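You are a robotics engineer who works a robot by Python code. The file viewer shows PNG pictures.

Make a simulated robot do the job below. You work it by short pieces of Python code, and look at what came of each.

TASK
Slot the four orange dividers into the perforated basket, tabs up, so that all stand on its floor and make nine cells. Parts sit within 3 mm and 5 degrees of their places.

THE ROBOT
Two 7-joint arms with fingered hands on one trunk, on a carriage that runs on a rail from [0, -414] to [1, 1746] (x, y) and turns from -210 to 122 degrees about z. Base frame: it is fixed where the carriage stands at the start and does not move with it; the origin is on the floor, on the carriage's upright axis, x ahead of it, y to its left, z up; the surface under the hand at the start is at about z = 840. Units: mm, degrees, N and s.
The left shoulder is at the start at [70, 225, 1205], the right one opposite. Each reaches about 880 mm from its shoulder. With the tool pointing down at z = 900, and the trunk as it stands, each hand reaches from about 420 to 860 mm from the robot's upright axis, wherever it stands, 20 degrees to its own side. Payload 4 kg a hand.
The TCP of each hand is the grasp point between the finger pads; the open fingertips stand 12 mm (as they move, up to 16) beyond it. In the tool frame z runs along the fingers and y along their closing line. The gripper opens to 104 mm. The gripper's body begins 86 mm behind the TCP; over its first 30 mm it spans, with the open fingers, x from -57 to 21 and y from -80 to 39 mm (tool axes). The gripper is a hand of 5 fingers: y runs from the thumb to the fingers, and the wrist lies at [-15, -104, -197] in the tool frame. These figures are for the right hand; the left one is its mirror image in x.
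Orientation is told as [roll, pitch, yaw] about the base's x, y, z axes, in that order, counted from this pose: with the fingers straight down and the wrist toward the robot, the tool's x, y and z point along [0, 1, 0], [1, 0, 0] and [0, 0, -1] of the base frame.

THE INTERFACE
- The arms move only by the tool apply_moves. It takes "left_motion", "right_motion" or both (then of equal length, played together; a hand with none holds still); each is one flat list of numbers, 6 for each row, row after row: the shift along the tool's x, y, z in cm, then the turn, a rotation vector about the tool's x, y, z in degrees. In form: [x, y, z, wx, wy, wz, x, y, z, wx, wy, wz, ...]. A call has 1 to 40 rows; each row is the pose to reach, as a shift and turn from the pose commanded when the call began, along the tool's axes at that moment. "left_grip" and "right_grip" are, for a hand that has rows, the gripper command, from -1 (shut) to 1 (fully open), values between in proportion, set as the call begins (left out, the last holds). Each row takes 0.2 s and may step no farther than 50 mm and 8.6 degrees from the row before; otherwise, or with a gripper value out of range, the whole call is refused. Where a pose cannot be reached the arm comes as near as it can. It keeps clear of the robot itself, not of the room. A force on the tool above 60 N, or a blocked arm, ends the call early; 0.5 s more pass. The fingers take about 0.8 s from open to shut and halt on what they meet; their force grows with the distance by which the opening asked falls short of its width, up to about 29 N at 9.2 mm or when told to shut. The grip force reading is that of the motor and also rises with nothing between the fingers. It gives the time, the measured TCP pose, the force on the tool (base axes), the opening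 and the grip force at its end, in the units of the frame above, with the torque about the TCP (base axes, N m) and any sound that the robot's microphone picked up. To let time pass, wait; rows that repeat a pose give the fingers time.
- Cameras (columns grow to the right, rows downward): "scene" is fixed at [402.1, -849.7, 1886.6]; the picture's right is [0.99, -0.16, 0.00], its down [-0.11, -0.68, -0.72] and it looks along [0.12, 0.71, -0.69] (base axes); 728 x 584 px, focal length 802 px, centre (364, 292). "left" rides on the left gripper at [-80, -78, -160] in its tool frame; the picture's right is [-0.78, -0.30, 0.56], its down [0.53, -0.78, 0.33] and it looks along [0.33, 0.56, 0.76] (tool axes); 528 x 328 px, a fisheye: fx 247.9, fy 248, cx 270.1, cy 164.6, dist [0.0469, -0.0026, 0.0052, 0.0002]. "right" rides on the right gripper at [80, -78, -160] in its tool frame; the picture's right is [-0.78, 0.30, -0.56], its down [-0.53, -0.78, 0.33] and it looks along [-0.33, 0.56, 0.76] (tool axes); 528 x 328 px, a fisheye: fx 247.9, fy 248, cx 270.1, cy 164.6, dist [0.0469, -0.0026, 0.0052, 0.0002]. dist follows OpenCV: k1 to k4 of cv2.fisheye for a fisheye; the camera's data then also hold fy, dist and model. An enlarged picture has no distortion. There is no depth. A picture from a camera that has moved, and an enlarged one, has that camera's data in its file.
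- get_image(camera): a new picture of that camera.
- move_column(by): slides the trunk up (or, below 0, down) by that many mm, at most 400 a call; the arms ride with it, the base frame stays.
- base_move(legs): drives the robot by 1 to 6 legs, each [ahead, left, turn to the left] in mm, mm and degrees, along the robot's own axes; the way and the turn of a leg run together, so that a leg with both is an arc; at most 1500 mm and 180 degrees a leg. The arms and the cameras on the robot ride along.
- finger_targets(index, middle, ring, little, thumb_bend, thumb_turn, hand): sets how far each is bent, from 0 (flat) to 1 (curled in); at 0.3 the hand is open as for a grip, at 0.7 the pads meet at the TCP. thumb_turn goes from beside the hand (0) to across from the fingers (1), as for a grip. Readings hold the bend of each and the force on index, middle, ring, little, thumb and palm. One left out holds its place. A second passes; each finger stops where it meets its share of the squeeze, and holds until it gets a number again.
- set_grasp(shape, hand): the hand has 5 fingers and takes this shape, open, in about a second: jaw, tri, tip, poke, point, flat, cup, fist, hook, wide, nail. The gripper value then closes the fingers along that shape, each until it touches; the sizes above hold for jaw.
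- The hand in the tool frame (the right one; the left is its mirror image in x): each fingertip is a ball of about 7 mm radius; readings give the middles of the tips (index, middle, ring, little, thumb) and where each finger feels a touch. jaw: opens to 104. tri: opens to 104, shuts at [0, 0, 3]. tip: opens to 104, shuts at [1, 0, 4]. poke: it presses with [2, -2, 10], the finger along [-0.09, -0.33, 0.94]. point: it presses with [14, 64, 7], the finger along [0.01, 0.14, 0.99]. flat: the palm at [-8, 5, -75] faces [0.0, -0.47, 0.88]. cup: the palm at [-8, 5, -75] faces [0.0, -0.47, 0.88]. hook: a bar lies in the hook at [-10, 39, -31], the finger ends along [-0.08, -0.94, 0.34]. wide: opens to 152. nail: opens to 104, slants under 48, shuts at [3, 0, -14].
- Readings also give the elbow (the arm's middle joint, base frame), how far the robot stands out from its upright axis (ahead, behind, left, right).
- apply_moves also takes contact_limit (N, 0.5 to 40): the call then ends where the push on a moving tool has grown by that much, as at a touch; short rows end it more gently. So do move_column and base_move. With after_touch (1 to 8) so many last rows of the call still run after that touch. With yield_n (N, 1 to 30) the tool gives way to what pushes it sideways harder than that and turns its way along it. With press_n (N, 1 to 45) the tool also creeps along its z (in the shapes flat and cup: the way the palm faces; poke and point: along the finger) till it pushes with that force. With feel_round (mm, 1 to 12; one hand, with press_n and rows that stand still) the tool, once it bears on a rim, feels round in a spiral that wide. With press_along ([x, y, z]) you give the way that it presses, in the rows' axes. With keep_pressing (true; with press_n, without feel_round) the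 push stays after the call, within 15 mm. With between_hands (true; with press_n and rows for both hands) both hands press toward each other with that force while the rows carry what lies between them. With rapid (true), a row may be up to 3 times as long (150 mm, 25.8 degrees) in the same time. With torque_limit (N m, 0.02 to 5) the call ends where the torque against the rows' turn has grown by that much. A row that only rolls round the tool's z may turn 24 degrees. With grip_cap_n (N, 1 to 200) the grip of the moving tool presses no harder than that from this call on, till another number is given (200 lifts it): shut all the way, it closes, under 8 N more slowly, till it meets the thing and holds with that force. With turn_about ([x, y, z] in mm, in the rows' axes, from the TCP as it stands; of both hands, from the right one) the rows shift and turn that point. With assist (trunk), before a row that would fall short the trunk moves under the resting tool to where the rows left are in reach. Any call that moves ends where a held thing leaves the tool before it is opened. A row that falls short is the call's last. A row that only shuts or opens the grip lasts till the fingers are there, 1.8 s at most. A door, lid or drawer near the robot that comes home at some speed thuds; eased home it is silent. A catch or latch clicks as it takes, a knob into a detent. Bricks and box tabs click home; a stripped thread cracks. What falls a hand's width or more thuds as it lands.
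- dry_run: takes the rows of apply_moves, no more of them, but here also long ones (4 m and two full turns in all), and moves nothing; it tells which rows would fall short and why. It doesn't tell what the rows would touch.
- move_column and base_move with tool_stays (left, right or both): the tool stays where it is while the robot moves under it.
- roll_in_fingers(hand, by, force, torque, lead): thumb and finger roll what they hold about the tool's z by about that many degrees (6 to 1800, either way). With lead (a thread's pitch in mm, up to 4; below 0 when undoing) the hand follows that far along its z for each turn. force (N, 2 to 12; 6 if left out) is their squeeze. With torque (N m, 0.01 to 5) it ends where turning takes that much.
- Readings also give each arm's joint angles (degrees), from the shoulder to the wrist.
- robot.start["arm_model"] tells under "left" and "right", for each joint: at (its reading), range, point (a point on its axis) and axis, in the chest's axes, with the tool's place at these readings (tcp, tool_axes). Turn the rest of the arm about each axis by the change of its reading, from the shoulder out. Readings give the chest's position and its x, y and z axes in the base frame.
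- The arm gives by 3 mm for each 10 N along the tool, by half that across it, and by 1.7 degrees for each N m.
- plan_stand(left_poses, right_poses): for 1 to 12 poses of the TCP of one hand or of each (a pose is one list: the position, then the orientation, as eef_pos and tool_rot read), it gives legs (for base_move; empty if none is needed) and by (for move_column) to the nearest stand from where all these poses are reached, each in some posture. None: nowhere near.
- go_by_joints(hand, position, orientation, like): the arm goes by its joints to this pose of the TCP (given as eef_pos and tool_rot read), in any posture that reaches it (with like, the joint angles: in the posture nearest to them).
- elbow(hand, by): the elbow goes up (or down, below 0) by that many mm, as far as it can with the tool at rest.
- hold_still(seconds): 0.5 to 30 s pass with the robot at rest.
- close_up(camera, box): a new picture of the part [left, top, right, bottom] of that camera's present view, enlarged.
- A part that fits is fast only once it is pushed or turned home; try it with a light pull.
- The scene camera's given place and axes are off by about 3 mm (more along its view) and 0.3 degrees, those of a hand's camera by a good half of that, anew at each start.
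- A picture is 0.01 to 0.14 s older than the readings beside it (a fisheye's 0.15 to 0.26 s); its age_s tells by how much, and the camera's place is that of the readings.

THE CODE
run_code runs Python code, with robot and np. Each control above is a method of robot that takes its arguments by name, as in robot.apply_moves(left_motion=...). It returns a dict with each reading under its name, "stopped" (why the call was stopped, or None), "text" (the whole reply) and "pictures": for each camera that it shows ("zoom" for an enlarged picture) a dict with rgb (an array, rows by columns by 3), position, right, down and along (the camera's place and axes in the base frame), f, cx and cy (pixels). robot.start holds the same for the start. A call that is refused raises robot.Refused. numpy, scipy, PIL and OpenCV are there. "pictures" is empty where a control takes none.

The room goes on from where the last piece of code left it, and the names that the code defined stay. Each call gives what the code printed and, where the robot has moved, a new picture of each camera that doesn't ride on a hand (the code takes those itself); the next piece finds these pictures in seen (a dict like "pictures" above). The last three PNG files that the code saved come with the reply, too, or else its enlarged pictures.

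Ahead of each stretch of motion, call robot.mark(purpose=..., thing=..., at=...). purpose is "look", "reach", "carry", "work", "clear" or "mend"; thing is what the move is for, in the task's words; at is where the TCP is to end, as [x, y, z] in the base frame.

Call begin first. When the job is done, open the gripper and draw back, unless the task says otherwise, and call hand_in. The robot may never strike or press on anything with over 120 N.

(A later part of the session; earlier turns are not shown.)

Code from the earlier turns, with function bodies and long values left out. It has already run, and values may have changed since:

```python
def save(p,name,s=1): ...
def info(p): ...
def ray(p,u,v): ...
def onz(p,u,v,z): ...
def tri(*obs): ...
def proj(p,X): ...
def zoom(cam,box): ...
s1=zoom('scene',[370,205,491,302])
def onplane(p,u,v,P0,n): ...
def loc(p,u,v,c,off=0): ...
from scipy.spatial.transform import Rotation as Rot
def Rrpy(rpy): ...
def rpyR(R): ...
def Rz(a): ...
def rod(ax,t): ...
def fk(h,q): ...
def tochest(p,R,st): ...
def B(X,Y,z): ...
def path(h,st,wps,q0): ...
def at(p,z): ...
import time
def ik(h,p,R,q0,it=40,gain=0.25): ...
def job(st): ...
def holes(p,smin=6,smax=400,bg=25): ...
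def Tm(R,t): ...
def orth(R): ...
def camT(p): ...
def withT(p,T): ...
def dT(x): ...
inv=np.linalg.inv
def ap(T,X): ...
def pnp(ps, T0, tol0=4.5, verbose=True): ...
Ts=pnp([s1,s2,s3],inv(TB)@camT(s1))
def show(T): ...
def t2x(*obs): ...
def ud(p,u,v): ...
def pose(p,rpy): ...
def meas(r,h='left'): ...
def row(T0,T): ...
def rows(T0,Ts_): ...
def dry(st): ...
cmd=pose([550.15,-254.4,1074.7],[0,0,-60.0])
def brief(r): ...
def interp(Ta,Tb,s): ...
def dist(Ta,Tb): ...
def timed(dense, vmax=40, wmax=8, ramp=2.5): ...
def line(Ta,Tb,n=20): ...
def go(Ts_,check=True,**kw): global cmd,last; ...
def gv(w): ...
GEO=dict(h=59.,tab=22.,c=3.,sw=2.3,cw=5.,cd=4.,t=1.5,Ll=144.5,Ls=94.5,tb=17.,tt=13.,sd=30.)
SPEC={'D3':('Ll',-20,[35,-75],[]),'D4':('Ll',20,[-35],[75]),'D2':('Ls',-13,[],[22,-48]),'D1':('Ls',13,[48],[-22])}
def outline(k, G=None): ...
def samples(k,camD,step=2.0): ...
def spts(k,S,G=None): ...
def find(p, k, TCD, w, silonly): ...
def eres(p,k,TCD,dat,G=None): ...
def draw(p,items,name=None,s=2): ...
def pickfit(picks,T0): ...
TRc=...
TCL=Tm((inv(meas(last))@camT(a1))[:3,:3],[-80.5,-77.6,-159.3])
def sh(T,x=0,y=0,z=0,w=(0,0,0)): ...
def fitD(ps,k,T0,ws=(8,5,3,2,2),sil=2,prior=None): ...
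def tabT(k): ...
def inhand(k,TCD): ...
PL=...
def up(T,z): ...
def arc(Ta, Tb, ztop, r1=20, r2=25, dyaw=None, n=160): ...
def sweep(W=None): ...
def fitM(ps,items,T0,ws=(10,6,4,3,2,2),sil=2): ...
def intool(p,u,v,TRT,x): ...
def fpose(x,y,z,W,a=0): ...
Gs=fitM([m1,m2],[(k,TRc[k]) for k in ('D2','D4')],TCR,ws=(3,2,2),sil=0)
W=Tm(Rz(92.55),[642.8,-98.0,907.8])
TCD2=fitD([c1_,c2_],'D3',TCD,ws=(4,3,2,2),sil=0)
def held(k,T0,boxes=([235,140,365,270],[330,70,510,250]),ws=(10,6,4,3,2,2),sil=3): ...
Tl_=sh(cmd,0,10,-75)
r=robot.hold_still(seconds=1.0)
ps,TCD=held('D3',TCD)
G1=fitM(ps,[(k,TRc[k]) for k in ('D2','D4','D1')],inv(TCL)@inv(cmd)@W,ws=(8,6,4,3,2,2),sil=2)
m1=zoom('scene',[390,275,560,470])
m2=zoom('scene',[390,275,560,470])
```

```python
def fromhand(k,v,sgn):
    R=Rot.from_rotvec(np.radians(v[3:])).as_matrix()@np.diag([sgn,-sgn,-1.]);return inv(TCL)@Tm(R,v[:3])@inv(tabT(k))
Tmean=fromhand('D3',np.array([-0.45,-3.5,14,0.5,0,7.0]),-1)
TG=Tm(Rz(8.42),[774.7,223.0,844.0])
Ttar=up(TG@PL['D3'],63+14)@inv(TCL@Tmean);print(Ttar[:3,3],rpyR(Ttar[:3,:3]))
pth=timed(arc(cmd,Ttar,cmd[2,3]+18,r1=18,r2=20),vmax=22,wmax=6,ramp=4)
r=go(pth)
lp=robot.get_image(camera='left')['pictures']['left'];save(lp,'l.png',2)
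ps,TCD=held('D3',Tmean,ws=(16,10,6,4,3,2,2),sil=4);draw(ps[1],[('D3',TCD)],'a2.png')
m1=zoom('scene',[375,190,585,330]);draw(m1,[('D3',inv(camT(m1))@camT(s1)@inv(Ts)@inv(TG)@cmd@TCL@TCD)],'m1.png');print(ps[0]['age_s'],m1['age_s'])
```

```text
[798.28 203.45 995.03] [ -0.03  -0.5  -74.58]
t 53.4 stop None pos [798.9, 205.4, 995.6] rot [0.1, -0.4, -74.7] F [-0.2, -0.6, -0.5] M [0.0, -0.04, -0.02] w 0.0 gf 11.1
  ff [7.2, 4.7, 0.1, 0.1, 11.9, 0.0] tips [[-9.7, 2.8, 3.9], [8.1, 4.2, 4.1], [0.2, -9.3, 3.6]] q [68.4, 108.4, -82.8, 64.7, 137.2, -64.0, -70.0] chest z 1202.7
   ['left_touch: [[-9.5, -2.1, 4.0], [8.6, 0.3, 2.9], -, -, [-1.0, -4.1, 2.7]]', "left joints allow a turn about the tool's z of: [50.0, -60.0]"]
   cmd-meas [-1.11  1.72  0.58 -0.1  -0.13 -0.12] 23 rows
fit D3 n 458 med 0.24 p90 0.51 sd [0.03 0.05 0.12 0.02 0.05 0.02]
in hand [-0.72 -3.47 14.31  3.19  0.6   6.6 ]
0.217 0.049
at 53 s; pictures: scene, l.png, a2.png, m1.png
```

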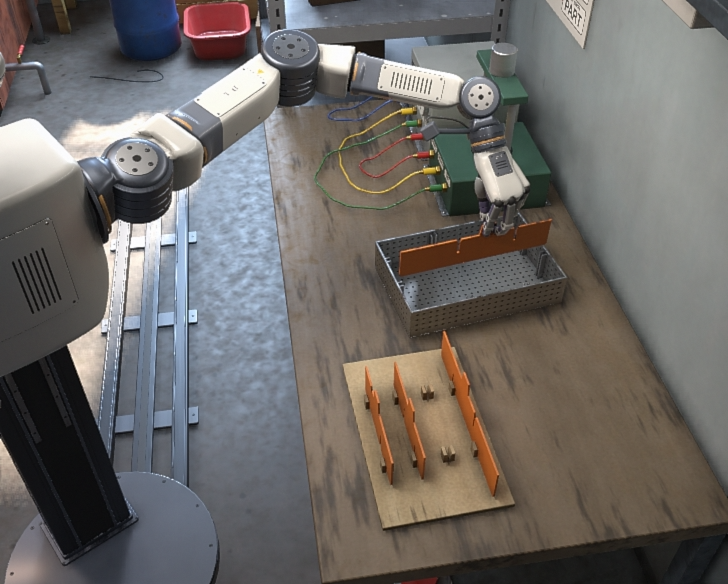

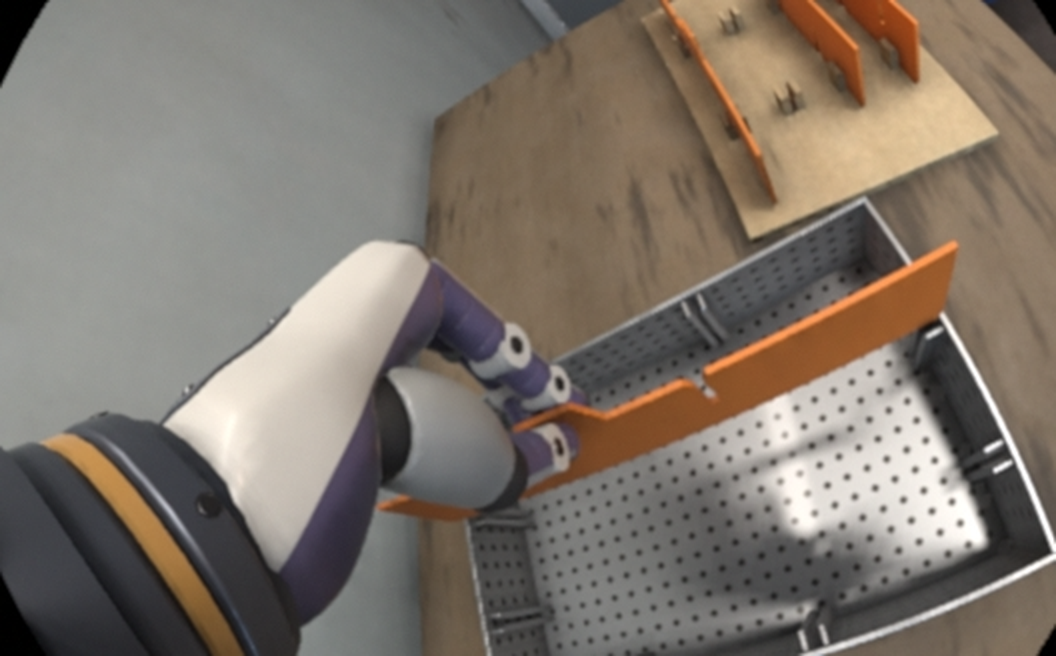

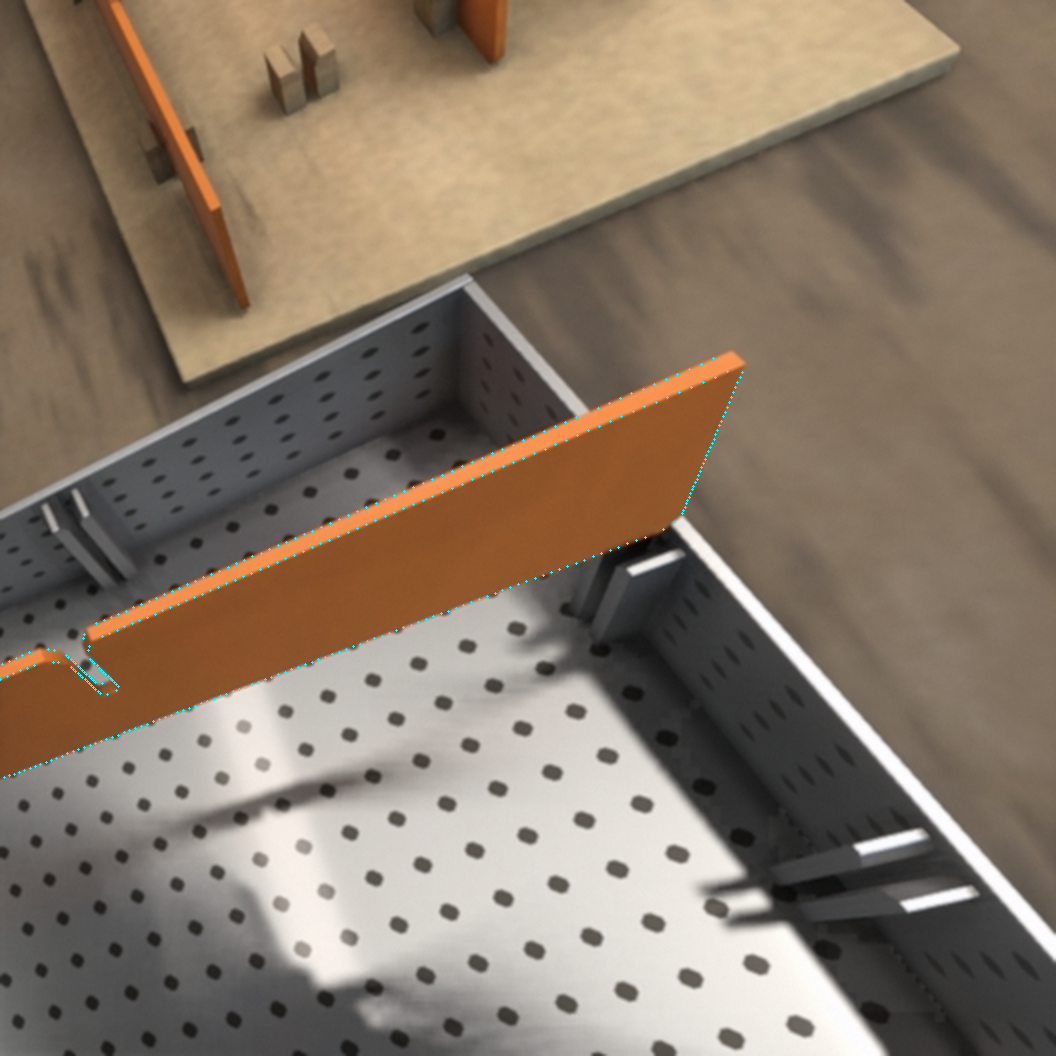

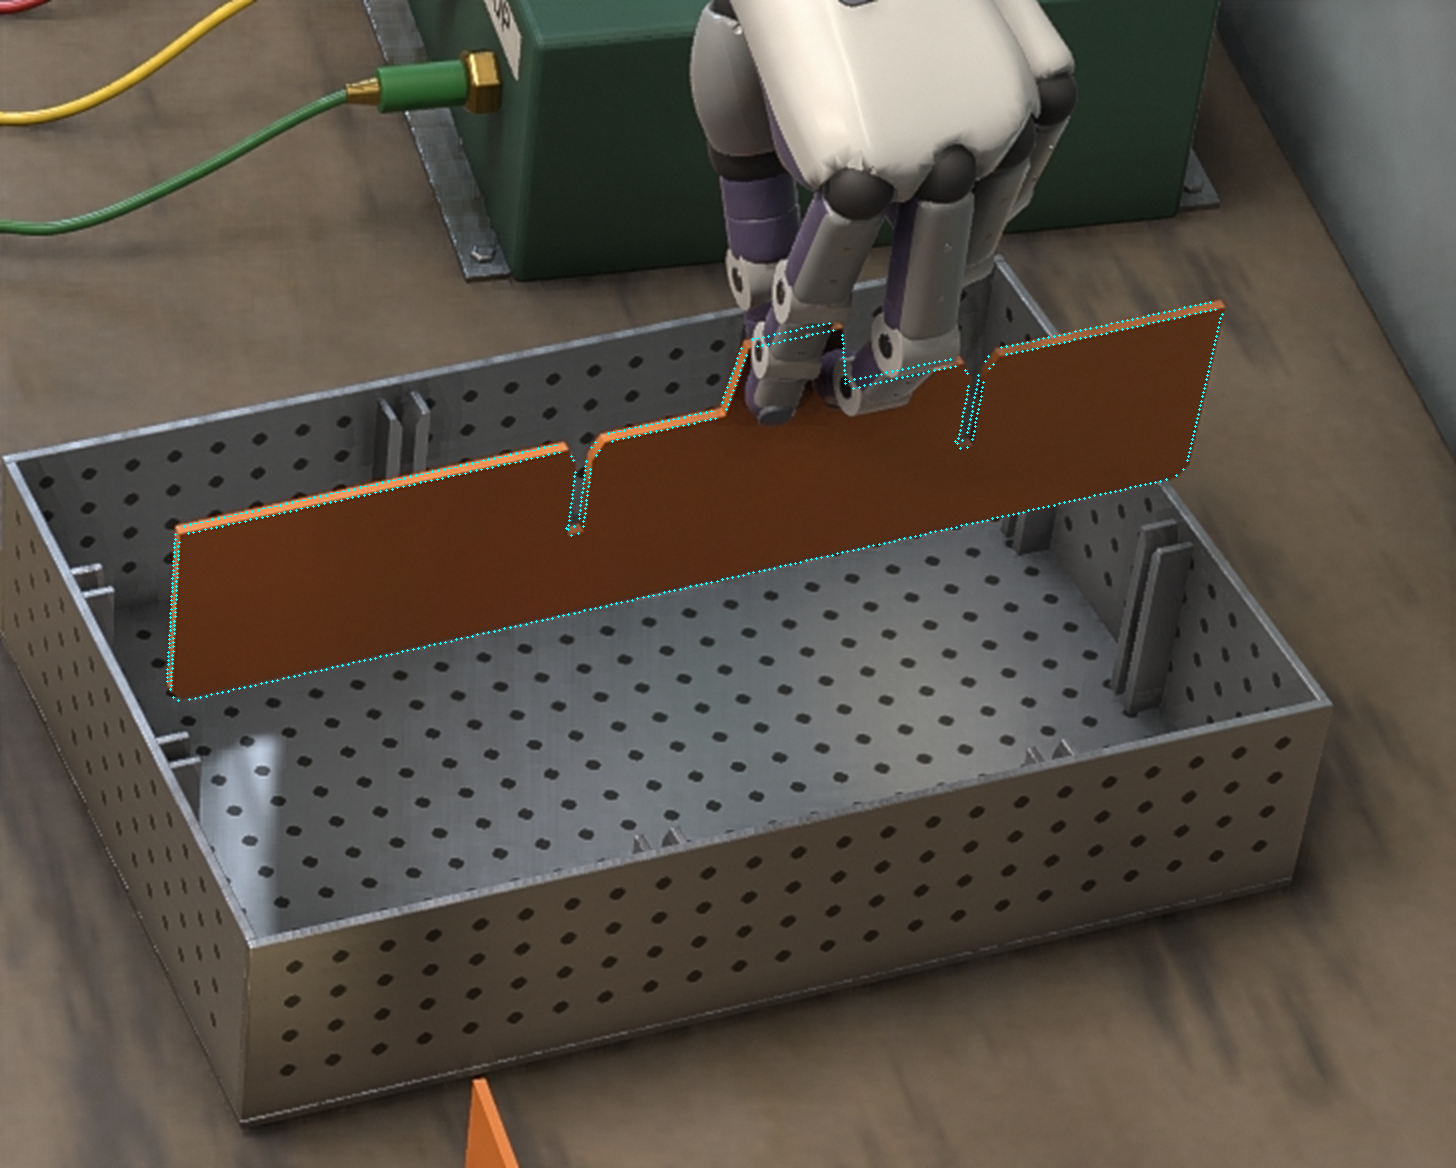

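```python
Ts0=Ts.copy()
def measure(k,T0,scene_boxes=([385,215,506,312],[465,195,586,292]),lboxes=([235,140,365,270],[330,70,510,250],[170,200,290,320]),gboxes=([270,190,400,320],[370,170,520,320]),ws=(10,6,4,3,2,2),sil=3):
    global Ts
    ps=[zoom('left',b) for b in lboxes];gs=[zoom('left',b) for b in gboxes]
    T=fitD(ps,k,T0,ws=ws,sil=sil);print('in hand',inhand(k,T))
    Tl_=pnp(gs,inv(TG)@cmd@TCL,tol0=5)
    TGc=cmd@TCL@inv(Tl_);print('basket via cmd',show(TGc),'via cam',show(camT(gs[0])@inv(Tl_)))
    Dg=Tl_@T;ss=[zoom('scene',b) for b in scene_boxes]
    Ts=pnp(ss+[zoom('scene',[400,240,560,320])],Ts,tol0=3);print('basket by scene',show(camT(s1)@inv(Ts)))
    Tsd=fitD(ss,k,inv(Ts)@Dg,ws=(8,5,3,2,2),sil=2);L=GEO[SPEC[k][0]]
    for nme,D in (('hand ',Dg),('scene',Ts@Tsd)):
        E_=inv(PL[k])@D;print(nme,'err',show(E_),'ends',ap(E_,[L,0,-60])-[L,0,-60],ap(E_,[-L,0,-60])-[-L,0,-60])
    return dict(ps=ps,gs=gs,ss=ss,TCD=T,Tl=Tl_,Dg=Dg,Ds=Ts@Tsd,TGc=TGc,Tsd=Tsd)
M=measure('D3',TCD);TCD=M['TCD']
draw(M['ps'][2],[('D3',TCD)],'a2.png')
```

```text
fit D3 n 572 med 0.21 p90 0.47 sd [0.01 0.01 0.04 0.01 0.02 0.01]
in hand [-0.68 -3.37 14.57  3.22  0.5   6.63]
pnp n 258 rms 0.28
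basket via cmd [773.72 222.66 843.43   0.09   0.28   8.7 ] via cam [776.08 224.28 842.87   0.2    0.01   8.51]
pnp n 331 rms 0.23
basket by scene [772.76 220.43 843.35  -0.1    0.06   8.31]
fit D3 n 651 med 0.23 p90 0.27 sd [0.07 0.14 0.14 0.01 0.02 0.02]
hand  err [-0.04 -0.12 76.92 -2.66  0.62  0.08] ends [-0.69 -2.69 75.42] [-0.68 -3.12 78.55]
scene err [-0.42 -0.63 75.91 -2.65  0.61  0.07] ends [-1.06 -3.21 74.45] [-1.04 -3.58 77.51]
at 53 s; pictures: a2.png
```

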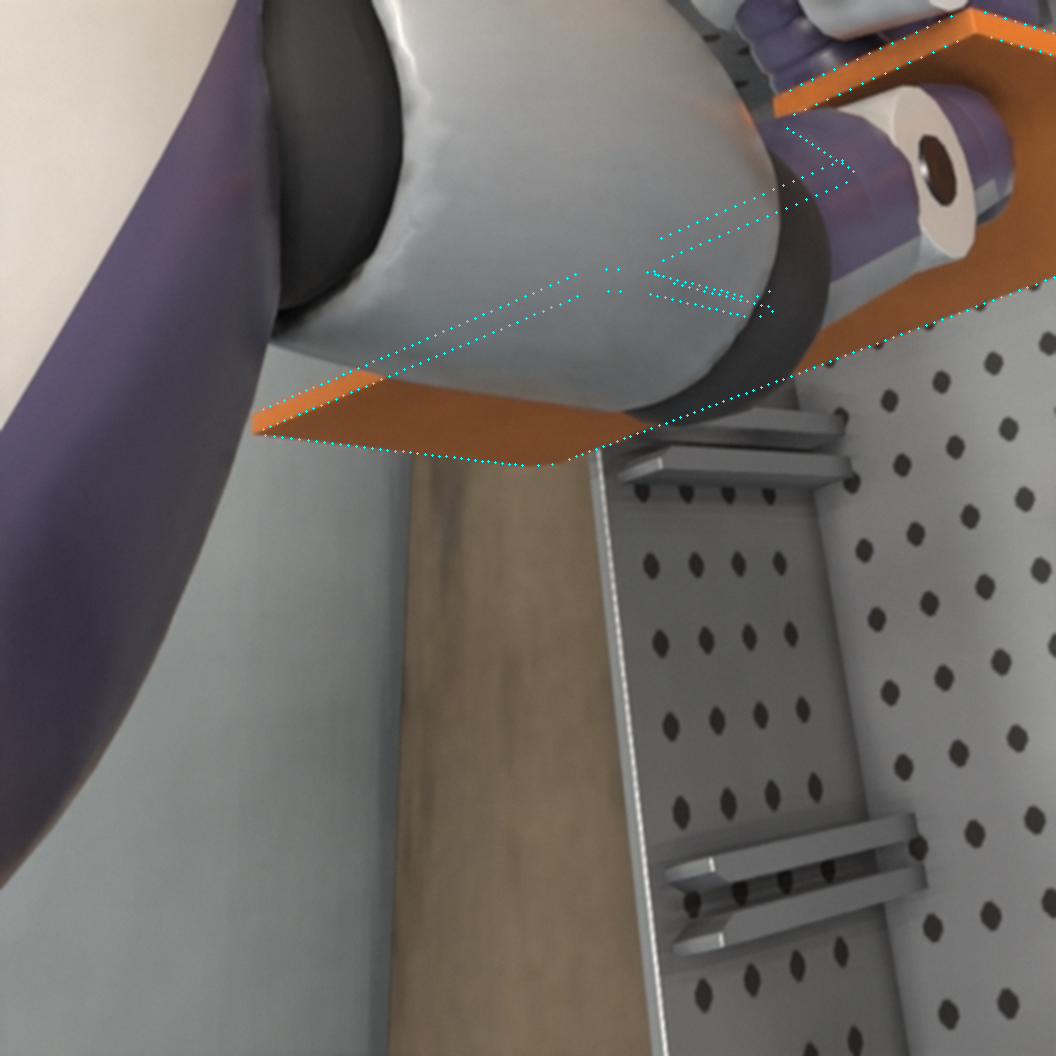

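```python
def target(k,M,h): return M['TGc']@up(PL[k],h)@inv(TCL@M['TCD'])
Tt=target('D3',M,65.5);print(Tt[:3,3],rpyR(Tt[:3,:3]))
r=go(timed(line(cmd,Tt),vmax=4,wmax=1,ramp=1.5))
M=measure('D3',TCD,ws=(6,4,3,2,2),sil=2);TCD=M['TCD']
save(M['ps'][1],'a2.png',2)
```

```text
[798.26 203.99 983.51] [ -0.95  -3.07 -74.64]
t 54.5 stop None pos [798.6, 203.3, 984.8] rot [-0.8, -2.8, -74.8] F [0.1, 0.3, -0.2] M [0.01, -0.04, -0.01] w 0.0 gf 10.9
  ff [8.7, 4.3, 0.0, 0.1, 13.0, 0.1] tips [[-8.8, 0.9, 3.6], [8.1, 4.2, 4.1], [0.2, -10.2, 2.5]] q [70.5, 107.8, -86.8, 63.2, 141.5, -63.4, -73.2] chest z 1202.7
   ['left_touch: [[-7.9, -3.1, 2.7], [10.3, -0.2, 2.8], -, -, [-0.8, -5.0, 2.9]]', "left joints allow a turn about the tool's z of: [50.0, -220.0]"]
   cmd-meas [-0.13 -0.82  1.25 -0.27 -0.15 -0.16] 5 rows
fit D3 n 502 med 0.06 p90 0.28 sd [0.02 0.02 0.06 0.01 0.03 0.01]
in hand [-0.45 -4.18 14.46  1.71 -0.49 11.74]
pnp n 264 rms 0.28
basket via cmd [772.7  221.56 841.12  -0.69   0.33   8.68] via cam [773.88 220.49 840.75  -0.45   0.2    8.54]
pnp n 293 rms 0.23
basket by scene [772.79 220.53 843.25  -0.14   0.05   8.3 ]
fit D3 n 663 med 0.24 p90 0.26 sd [0.06 0.14 0.12 0.02 0.02 0.02]
hand  err [-1.27 -1.82 67.88  0.84 -0.7  -5.11] ends [ -1.04 -13.9   69.66] [ 0.13 11.86 66.12]
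scene err [-0.8  -0.88 65.92  1.25 -0.54 -4.3 ] ends [ -0.55 -10.45  67.29] [ 0.27 11.2  64.59]
at 55 s; pictures: scene, a2.png
```

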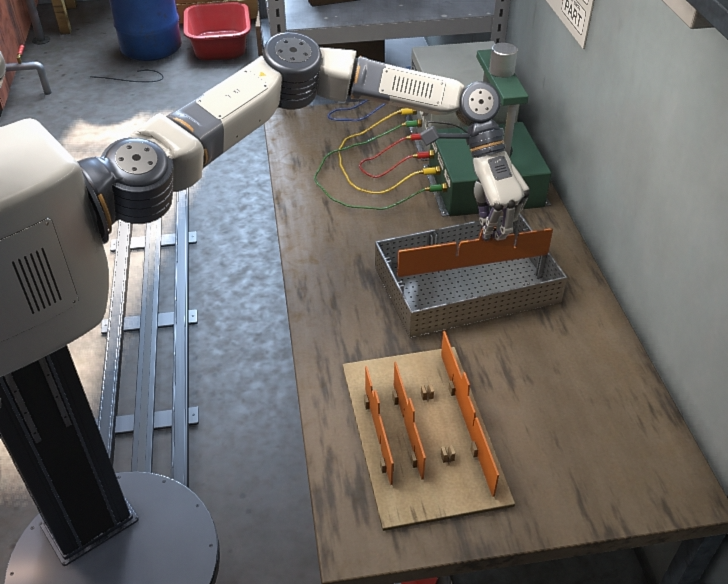

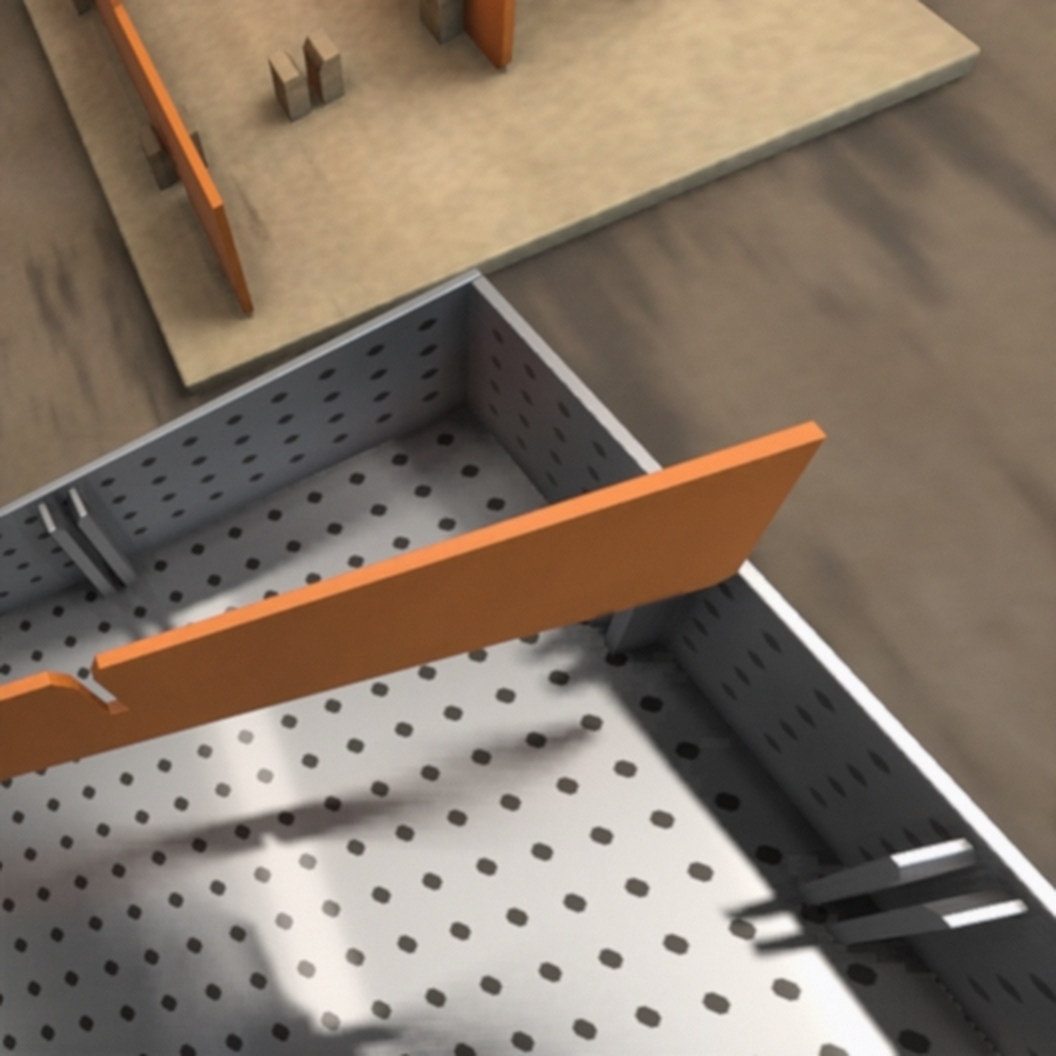

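```python
import io,contextlib
def quiet(f,*a,**k):
    with contextlib.redirect_stdout(io.StringIO()): return f(*a,**k)
def bestfit(ps,k,T0,yaws=(-5,-2.5,0,2.5,5)):
    best=None
    for y in yaws:
        T=T0@tabT(k)@dT(np.r_[0,0,0,0,0,y])@inv(tabT(k))
        T=quiet(fitD,ps,k,T,ws=(10,6,4,3,2),sil=3)
        sc=sum((abs(eres(p,k,T,find(p,k,T,2,False)))<0.6).sum() for p in ps)
        if best is None or sc>best[0]:best=(sc,T)
    return best[1]
def sample(k,r,Tref,scene=True):
    ps=[zoom('left',b) for b in ([235,140,365,270],[330,70,510,250],[170,200,290,320])]
    T=bestfit(ps,k,Tref,(-3,0,3));s=''
    if scene:
        ss=[zoom('scene',[385,195,585,320])]
        Tsd=bestfit(ss,k,inv(Ts0)@inv(TG)@cmd@TCL@T,(-3,0,3));s=(round(r['time_s']-ss[0]['age_s'],2),show(inv(PL[k])@Ts0@Tsd))
    print(round(r['time_s']-ps[0]['age_s'],2),inhand(k,T),s,r['left_finger forces'],r['left_grasp_force'],r['left_bend'])
    return T
TG=Tm(Rz(8.68),[773.7,222.6,843.4])
Tmean=fromhand('D3',np.array([-0.5,-3.7,14.4,2,0,8.5]),-1)
for i in range(4):
    r=robot.hold_still(seconds=0.5);TCD=sample('D3',r,Tmean)
```

```text
54.77 [-0.21 -4.08 14.42  1.8   0.01 10.9 ] (54.94, array([-0.63, -1.09, 64.55,  1.19, -0.5 , -4.14])) [8.6, 4.2, 0.0, 0.1, 12.9, 0.0] 11.3 [0.7, 0.71, 1.0, 1.0, 0.69, 1.0]
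55.3 [-0.21 -4.08 14.42  1.79  0.02 10.89] (55.4, array([-0.74, -1.2 , 65.13,  1.21, -0.48, -4.14])) [8.6, 4.3, 0.0, 0.0, 12.8, 0.0] 10.8 [0.7, 0.71, 1.0, 1.0, 0.69, 1.0]
55.79 [-0.21 -4.08 14.42  1.8   0.02 10.89] (55.92, array([-0.74, -1.32, 65.07,  1.19, -0.48, -4.13])) [8.6, 4.3, 0.0, 0.0, 12.9, 0.1] 10.8 [0.7, 0.71, 1.0, 1.0, 0.69, 1.0]
56.28 [ 0.03 -3.14 14.33  2.92  2.57  6.15] (56.45, array([-1.07,  1.35, 64.42, -0.2 ,  1.88,  0.73])) [6.7, 4.8, 0.0, 0.0, 11.4, 0.1] 11.5 [0.69, 0.71, 1.0, 1.0, 0.69, 1.0]
at 57 s; pictures: scene, 158_zoom.png, 159_zoom.png, 160_zoom.png
```

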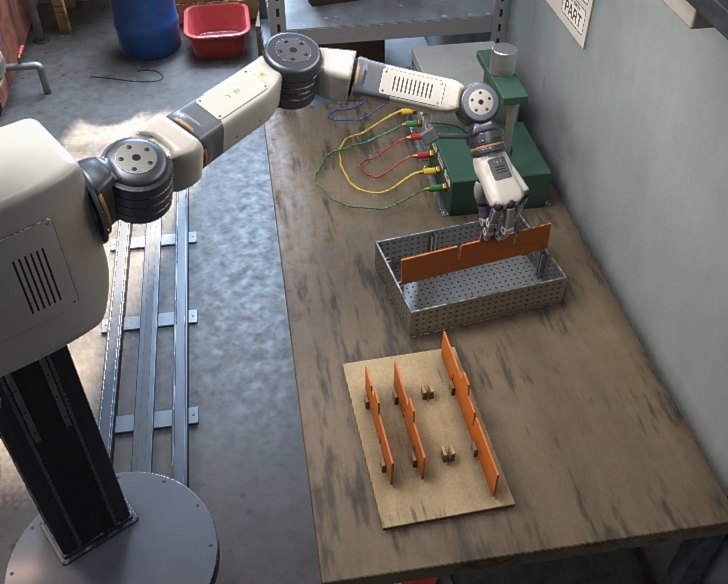

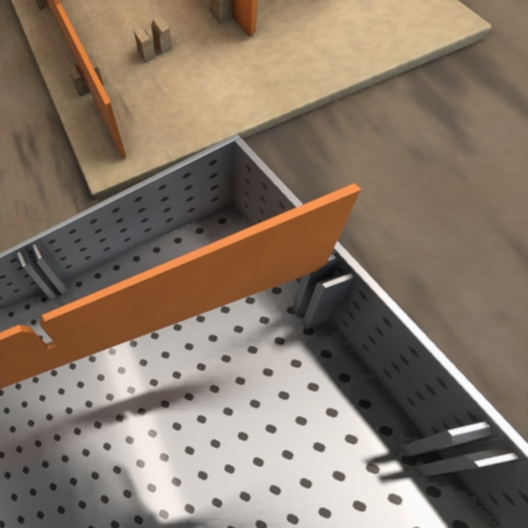

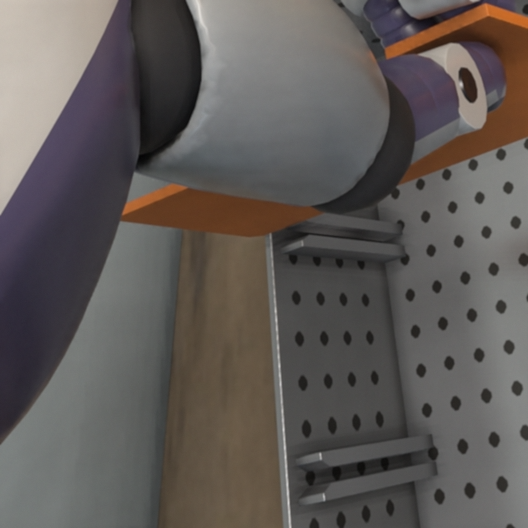

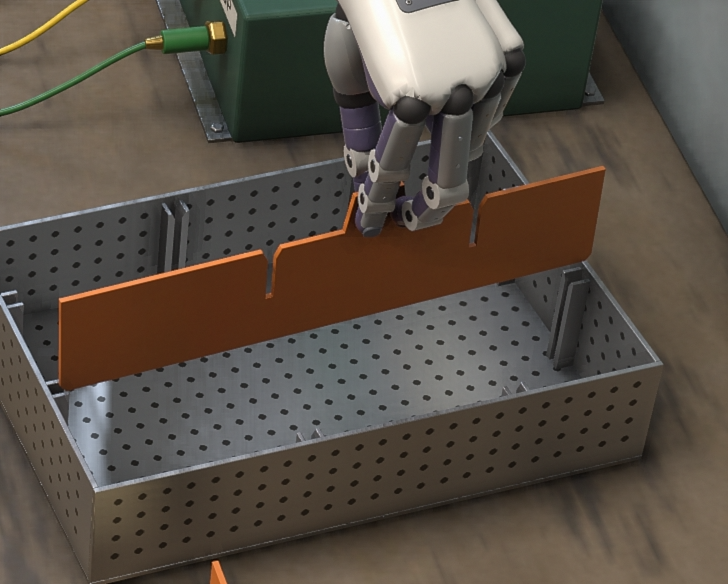

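```python
M=measure('D3',TCD,ws=(4,3,2,2),sil=0);TCD=M['TCD']
save(M['ss'][0],'m1.png',2);save(zoom('left',[420,120,500,200]),'a2.png',2)
```

```text
fit D3 n 572 med 0.24 p90 0.5 sd [0.01 0.02 0.04 0.01 0.02 0.01]
in hand [ 0.02 -3.15 14.31  2.91  2.57  6.15]
pnp n 256 rms 0.28
basket via cmd [773.55 223.23 844.19  -0.07   0.15   8.65] via cam [775.03 224.7  844.09   0.22   0.01   8.51]
pnp n 278 rms 0.23
basket by scene [772.84 220.65 843.13  -0.16   0.04   8.29]
fit D3 n 654 med 0.25 p90 0.25 sd [0.07 0.15 0.15 0.01 0.02 0.02]
hand  err [-1.12  1.26 64.22  0.04  1.95  0.58] ends [-3.25  2.74 59.35] [-3.06 -0.19 69.16]
scene err [-0.95  1.88 64.64 -0.19  1.87  0.73] ends [-2.99  3.5  59.96] [-2.81 -0.19 69.38]
at 57 s; pictures: m1.png, a2.png
```

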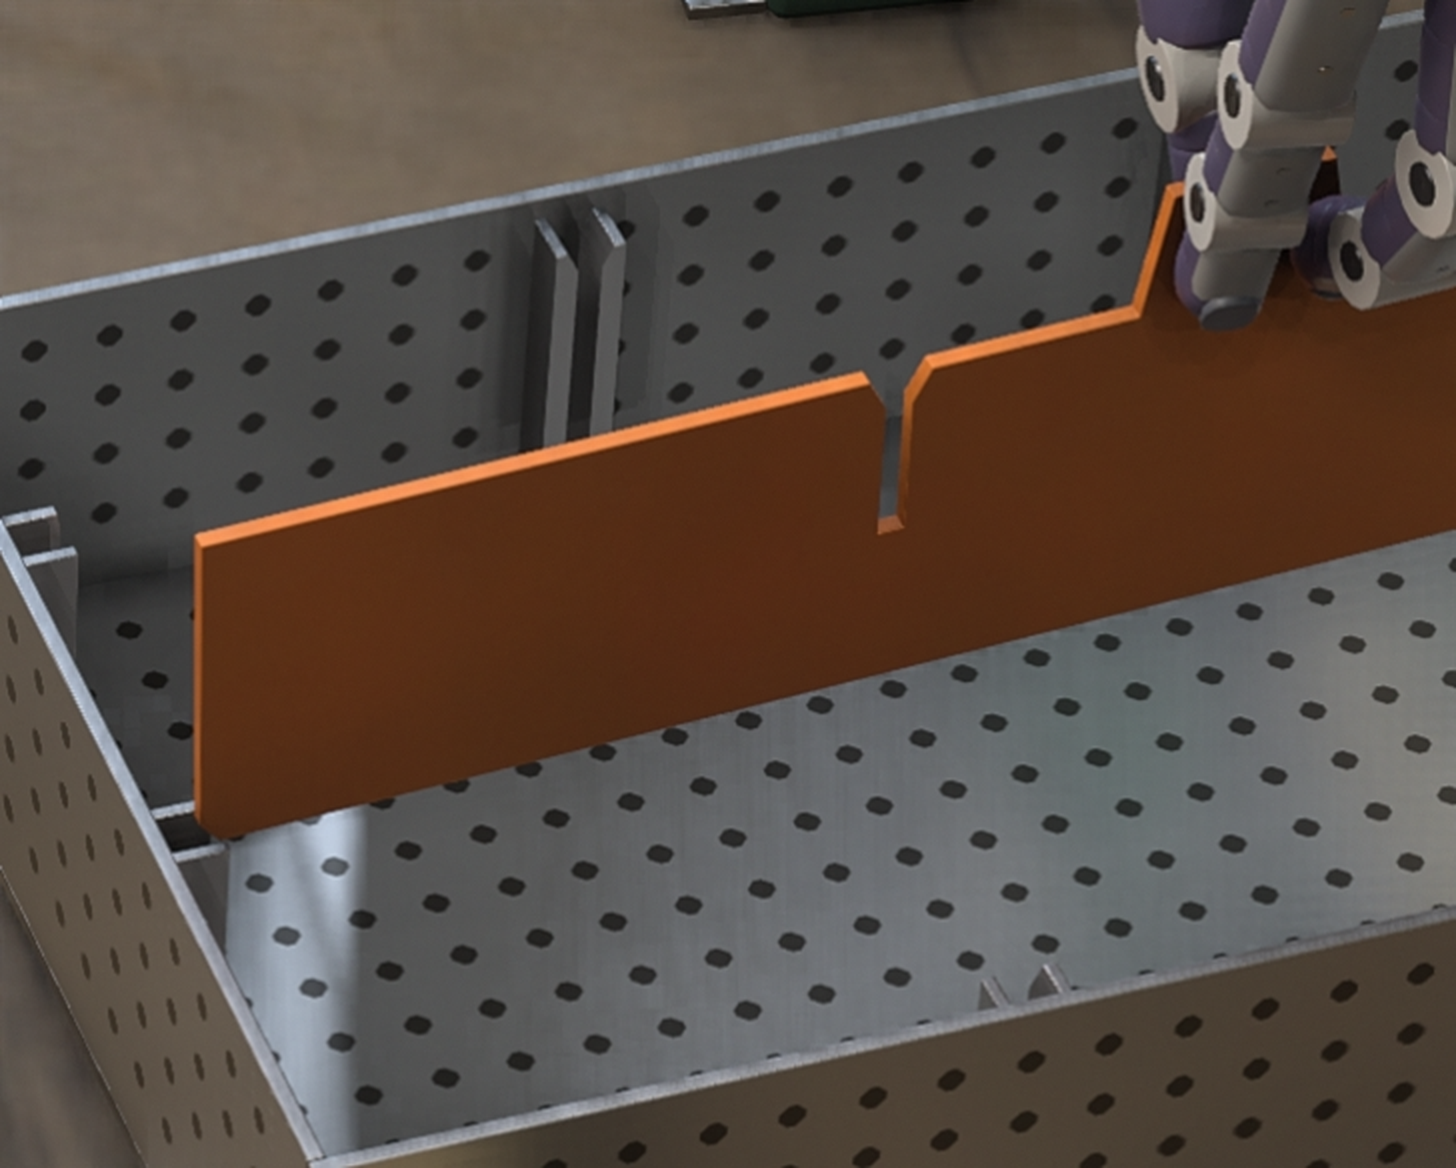

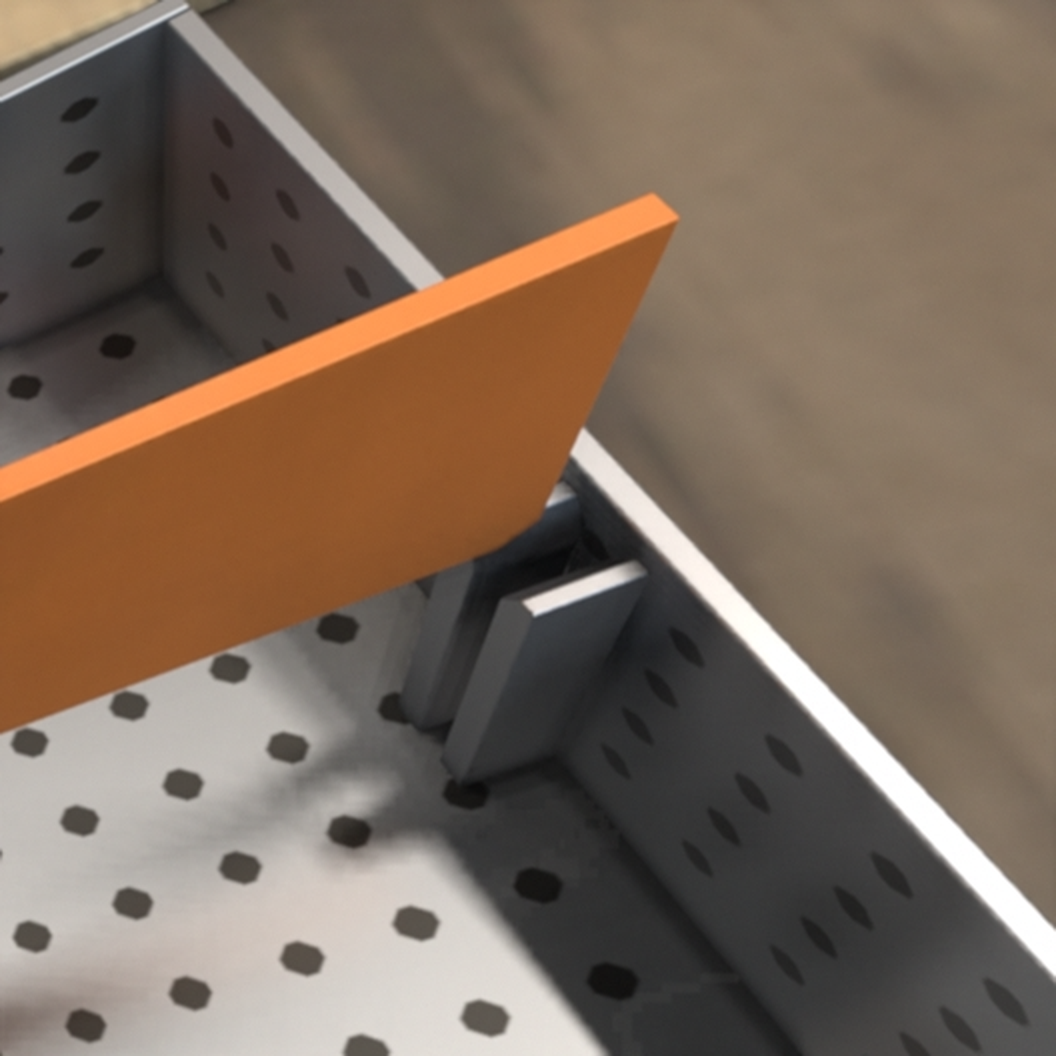

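```python
def avgT(A,B_): return interp(A,B_,0.5)
Dg=avgT(M['Dg'],M['Ds'])
def tool_for(k,M,Dg,h,err=(0,0,0,0,0,0)):
    # move the tool so that the divider, now at Dg in the basket frame, gets to height h over its place
    G=M['TGc'];return G@up(PL[k]@dT(np.array(err,float)),h)@inv(Dg)@inv(G)@cmd
Ts_=[tool_for('D3',M,Dg,61,(0,0,0,0,0.9,0)),tool_for('D3',M,Dg,56.5,(0,0,0,0,0.3,0))]+[tool_for('D3',M,Dg,h) for h in (51.6,46.7,41.8,37,33)]
r=go(Ts_,contact_limit=5)
M=measure('D3',TCD,ws=(8,5,3,2,2),sil=2);TCD=M['TCD']
save(zoom('scene',[375,195,585,330]),'m1.png',2)
```

```text
t 58.5 stop None pos [797.6, 205.6, 950.6] rot [-2.7, -2.9, -75.3] F [0.2, -0.6, -0.7] M [0.0, 0.02, 0.0] w 0.0 gf 10.4
  ff [6.2, 5.2, 0.0, 0.1, 11.3, 0.1] tips [[-8.1, 2.9, 3.6], [8.7, 6.4, 2.9], [0.1, -8.6, 2.5]] q [71.8, 105.1, -93.7, 59.5, 146.6, -63.1, -78.0] chest z 1202.7
   ['left_touch: [[-7.6, -1.1, 3.4], [10.5, 1.0, 3.0], -, -, [-0.9, -3.3, 3.1]]', "left joints allow a turn about the tool's z of: [40.0, -200.0]"]
   cmd-meas [-0.32  0.39 -0.76 -0.04 -0.15 -0.1 ] 7 rows
fit D3 n 563 med 0.02 p90 0.27 sd [0.01 0.02 0.05 0.01 0.02 0.01]
in hand [ 0.06 -3.09 14.34  2.99  2.85  5.89]
pnp n 207 rms 0.3
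basket via cmd [773.61 223.34 844.16   0.02   0.2    8.76] via cam [775.53 222.59 844.22   0.     0.01   8.48]
pnp n 167 rms 0.22
basket by scene [772.69 220.27 843.53  -0.01   0.09   8.34]
fit D3 n 607 med 0.24 p90 0.49 sd [0.11 0.21 0.21 0.02 0.02 0.02]
hand  err [ 0.07 -0.21 32.73  0.11  0.35  0.08] ends [-0.31  0.11 31.84] [-0.3  -0.3  33.62]
scene err [-0.06 -0.28 32.65 -0.1   0.21  0.2 ] ends [-0.29  0.13 32.12] [-0.28 -0.9  33.19]
at 58 s; pictures: scene, m1.png
```

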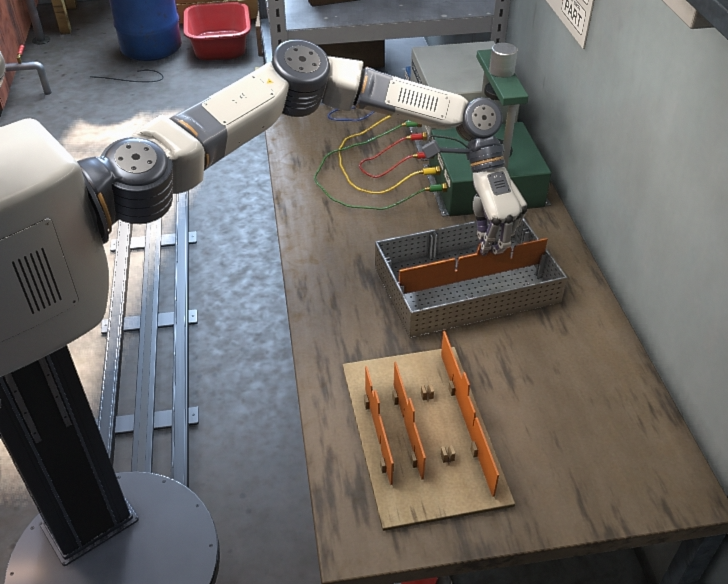

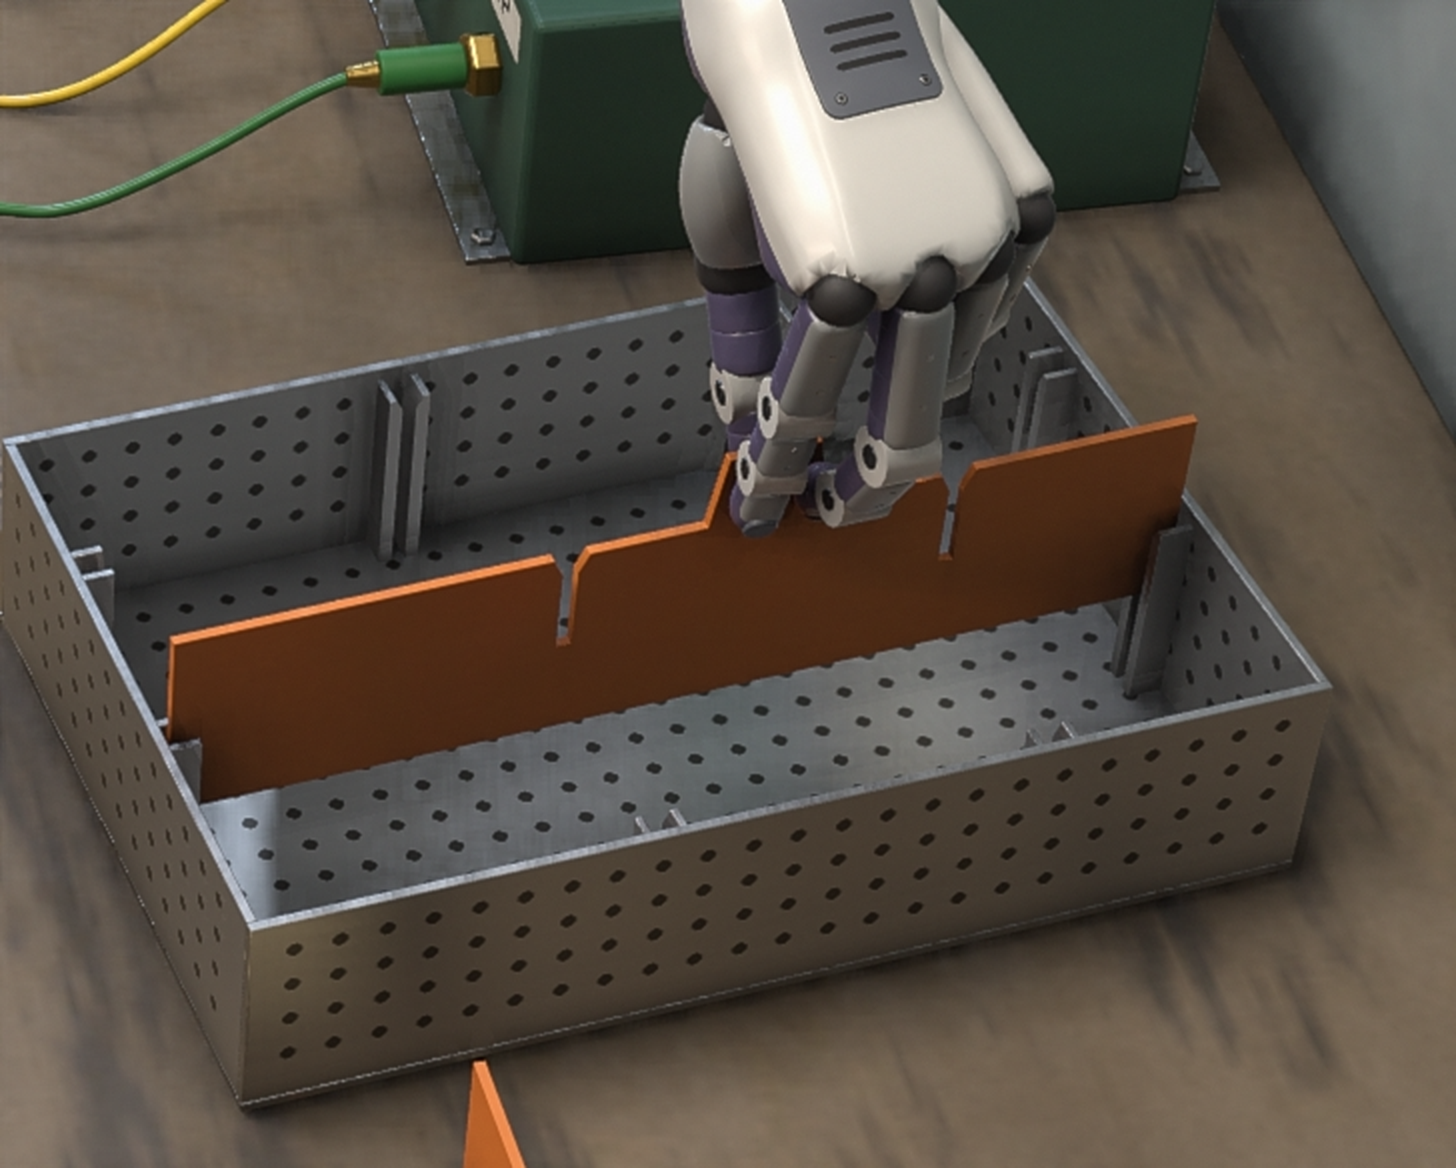

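```python
Dg=avgT(M['Dg'],M['Ds'])
Ts_=[tool_for('D3',M,Dg,h) for h in (28.5,23.6,18.7,13.8,9,5,2,0,-1.2)]
r=go(Ts_,contact_limit=3)
M=measure('D3',TCD,ws=(8,5,3,2,2),sil=2);TCD=M['TCD']
save(zoom('scene',[375,195,585,330]),'m1.png',2)
```

```text
t 60.6 stop None pos [796.4, 204.3, 917.6] rot [-3.2, -2.7, -75.4] F [-0.5, 0.7, 0.1] M [-0.01, 0.01, -0.03] w 0.0 gf 11.3
  ff [6.2, 5.4, 0.0, 0.1, 11.9, 0.0] tips [[-7.9, 4.5, 4.5], [8.7, 6.4, 2.9], [0.0, -8.0, 1.3]] q [72.8, 102.8, -100.8, 57.4, 152.1, -60.6, -82.6] chest z 1202.7
   ['left_touch: [[-8.2, -0.8, 4.4], [9.8, 0.7, 2.8], -, -, [-0.3, -3.0, 3.2]]', "left joints allow a turn about the tool's z of: [40.0, -190.0]"]
   cmd-meas [ 1.13 -0.34  0.12 -0.21  0.06 -0.06] 9 rows
fit D3 n 541 med 0.27 p90 1.01 sd [0.02 0.04 0.09 0.02 0.03 0.01]
in hand [ 1.05 -0.05 20.12  4.62  2.48  5.93]
pnp n 168 rms 0.35
basket via cmd [774.73 223.31 842.59  -0.27   0.04   8.61] via cam [775.66 223.27 843.07  -0.01   0.03   8.51]
pnp n 165 rms 0.24
basket by scene [772.85 220.81 843.04  -0.11   0.05   8.3 ]
fit D3 n 211 med 0.44 p90 1.5 sd [0.4  0.82 0.77 0.13 0.08 0.09]
hand  err [-0.07  3.32 -5.22 -1.8  -0.54  0.01] ends [ 0.49  1.46 -3.82] [ 0.51  1.42 -6.55]
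scene err [ -5.4  -11.57 -14.64   1.51  -0.75  -1.13] ends [ -4.62 -12.85 -12.72] [ -4.54  -7.14 -16.51]
at 61 s; pictures: scene, m1.png
```

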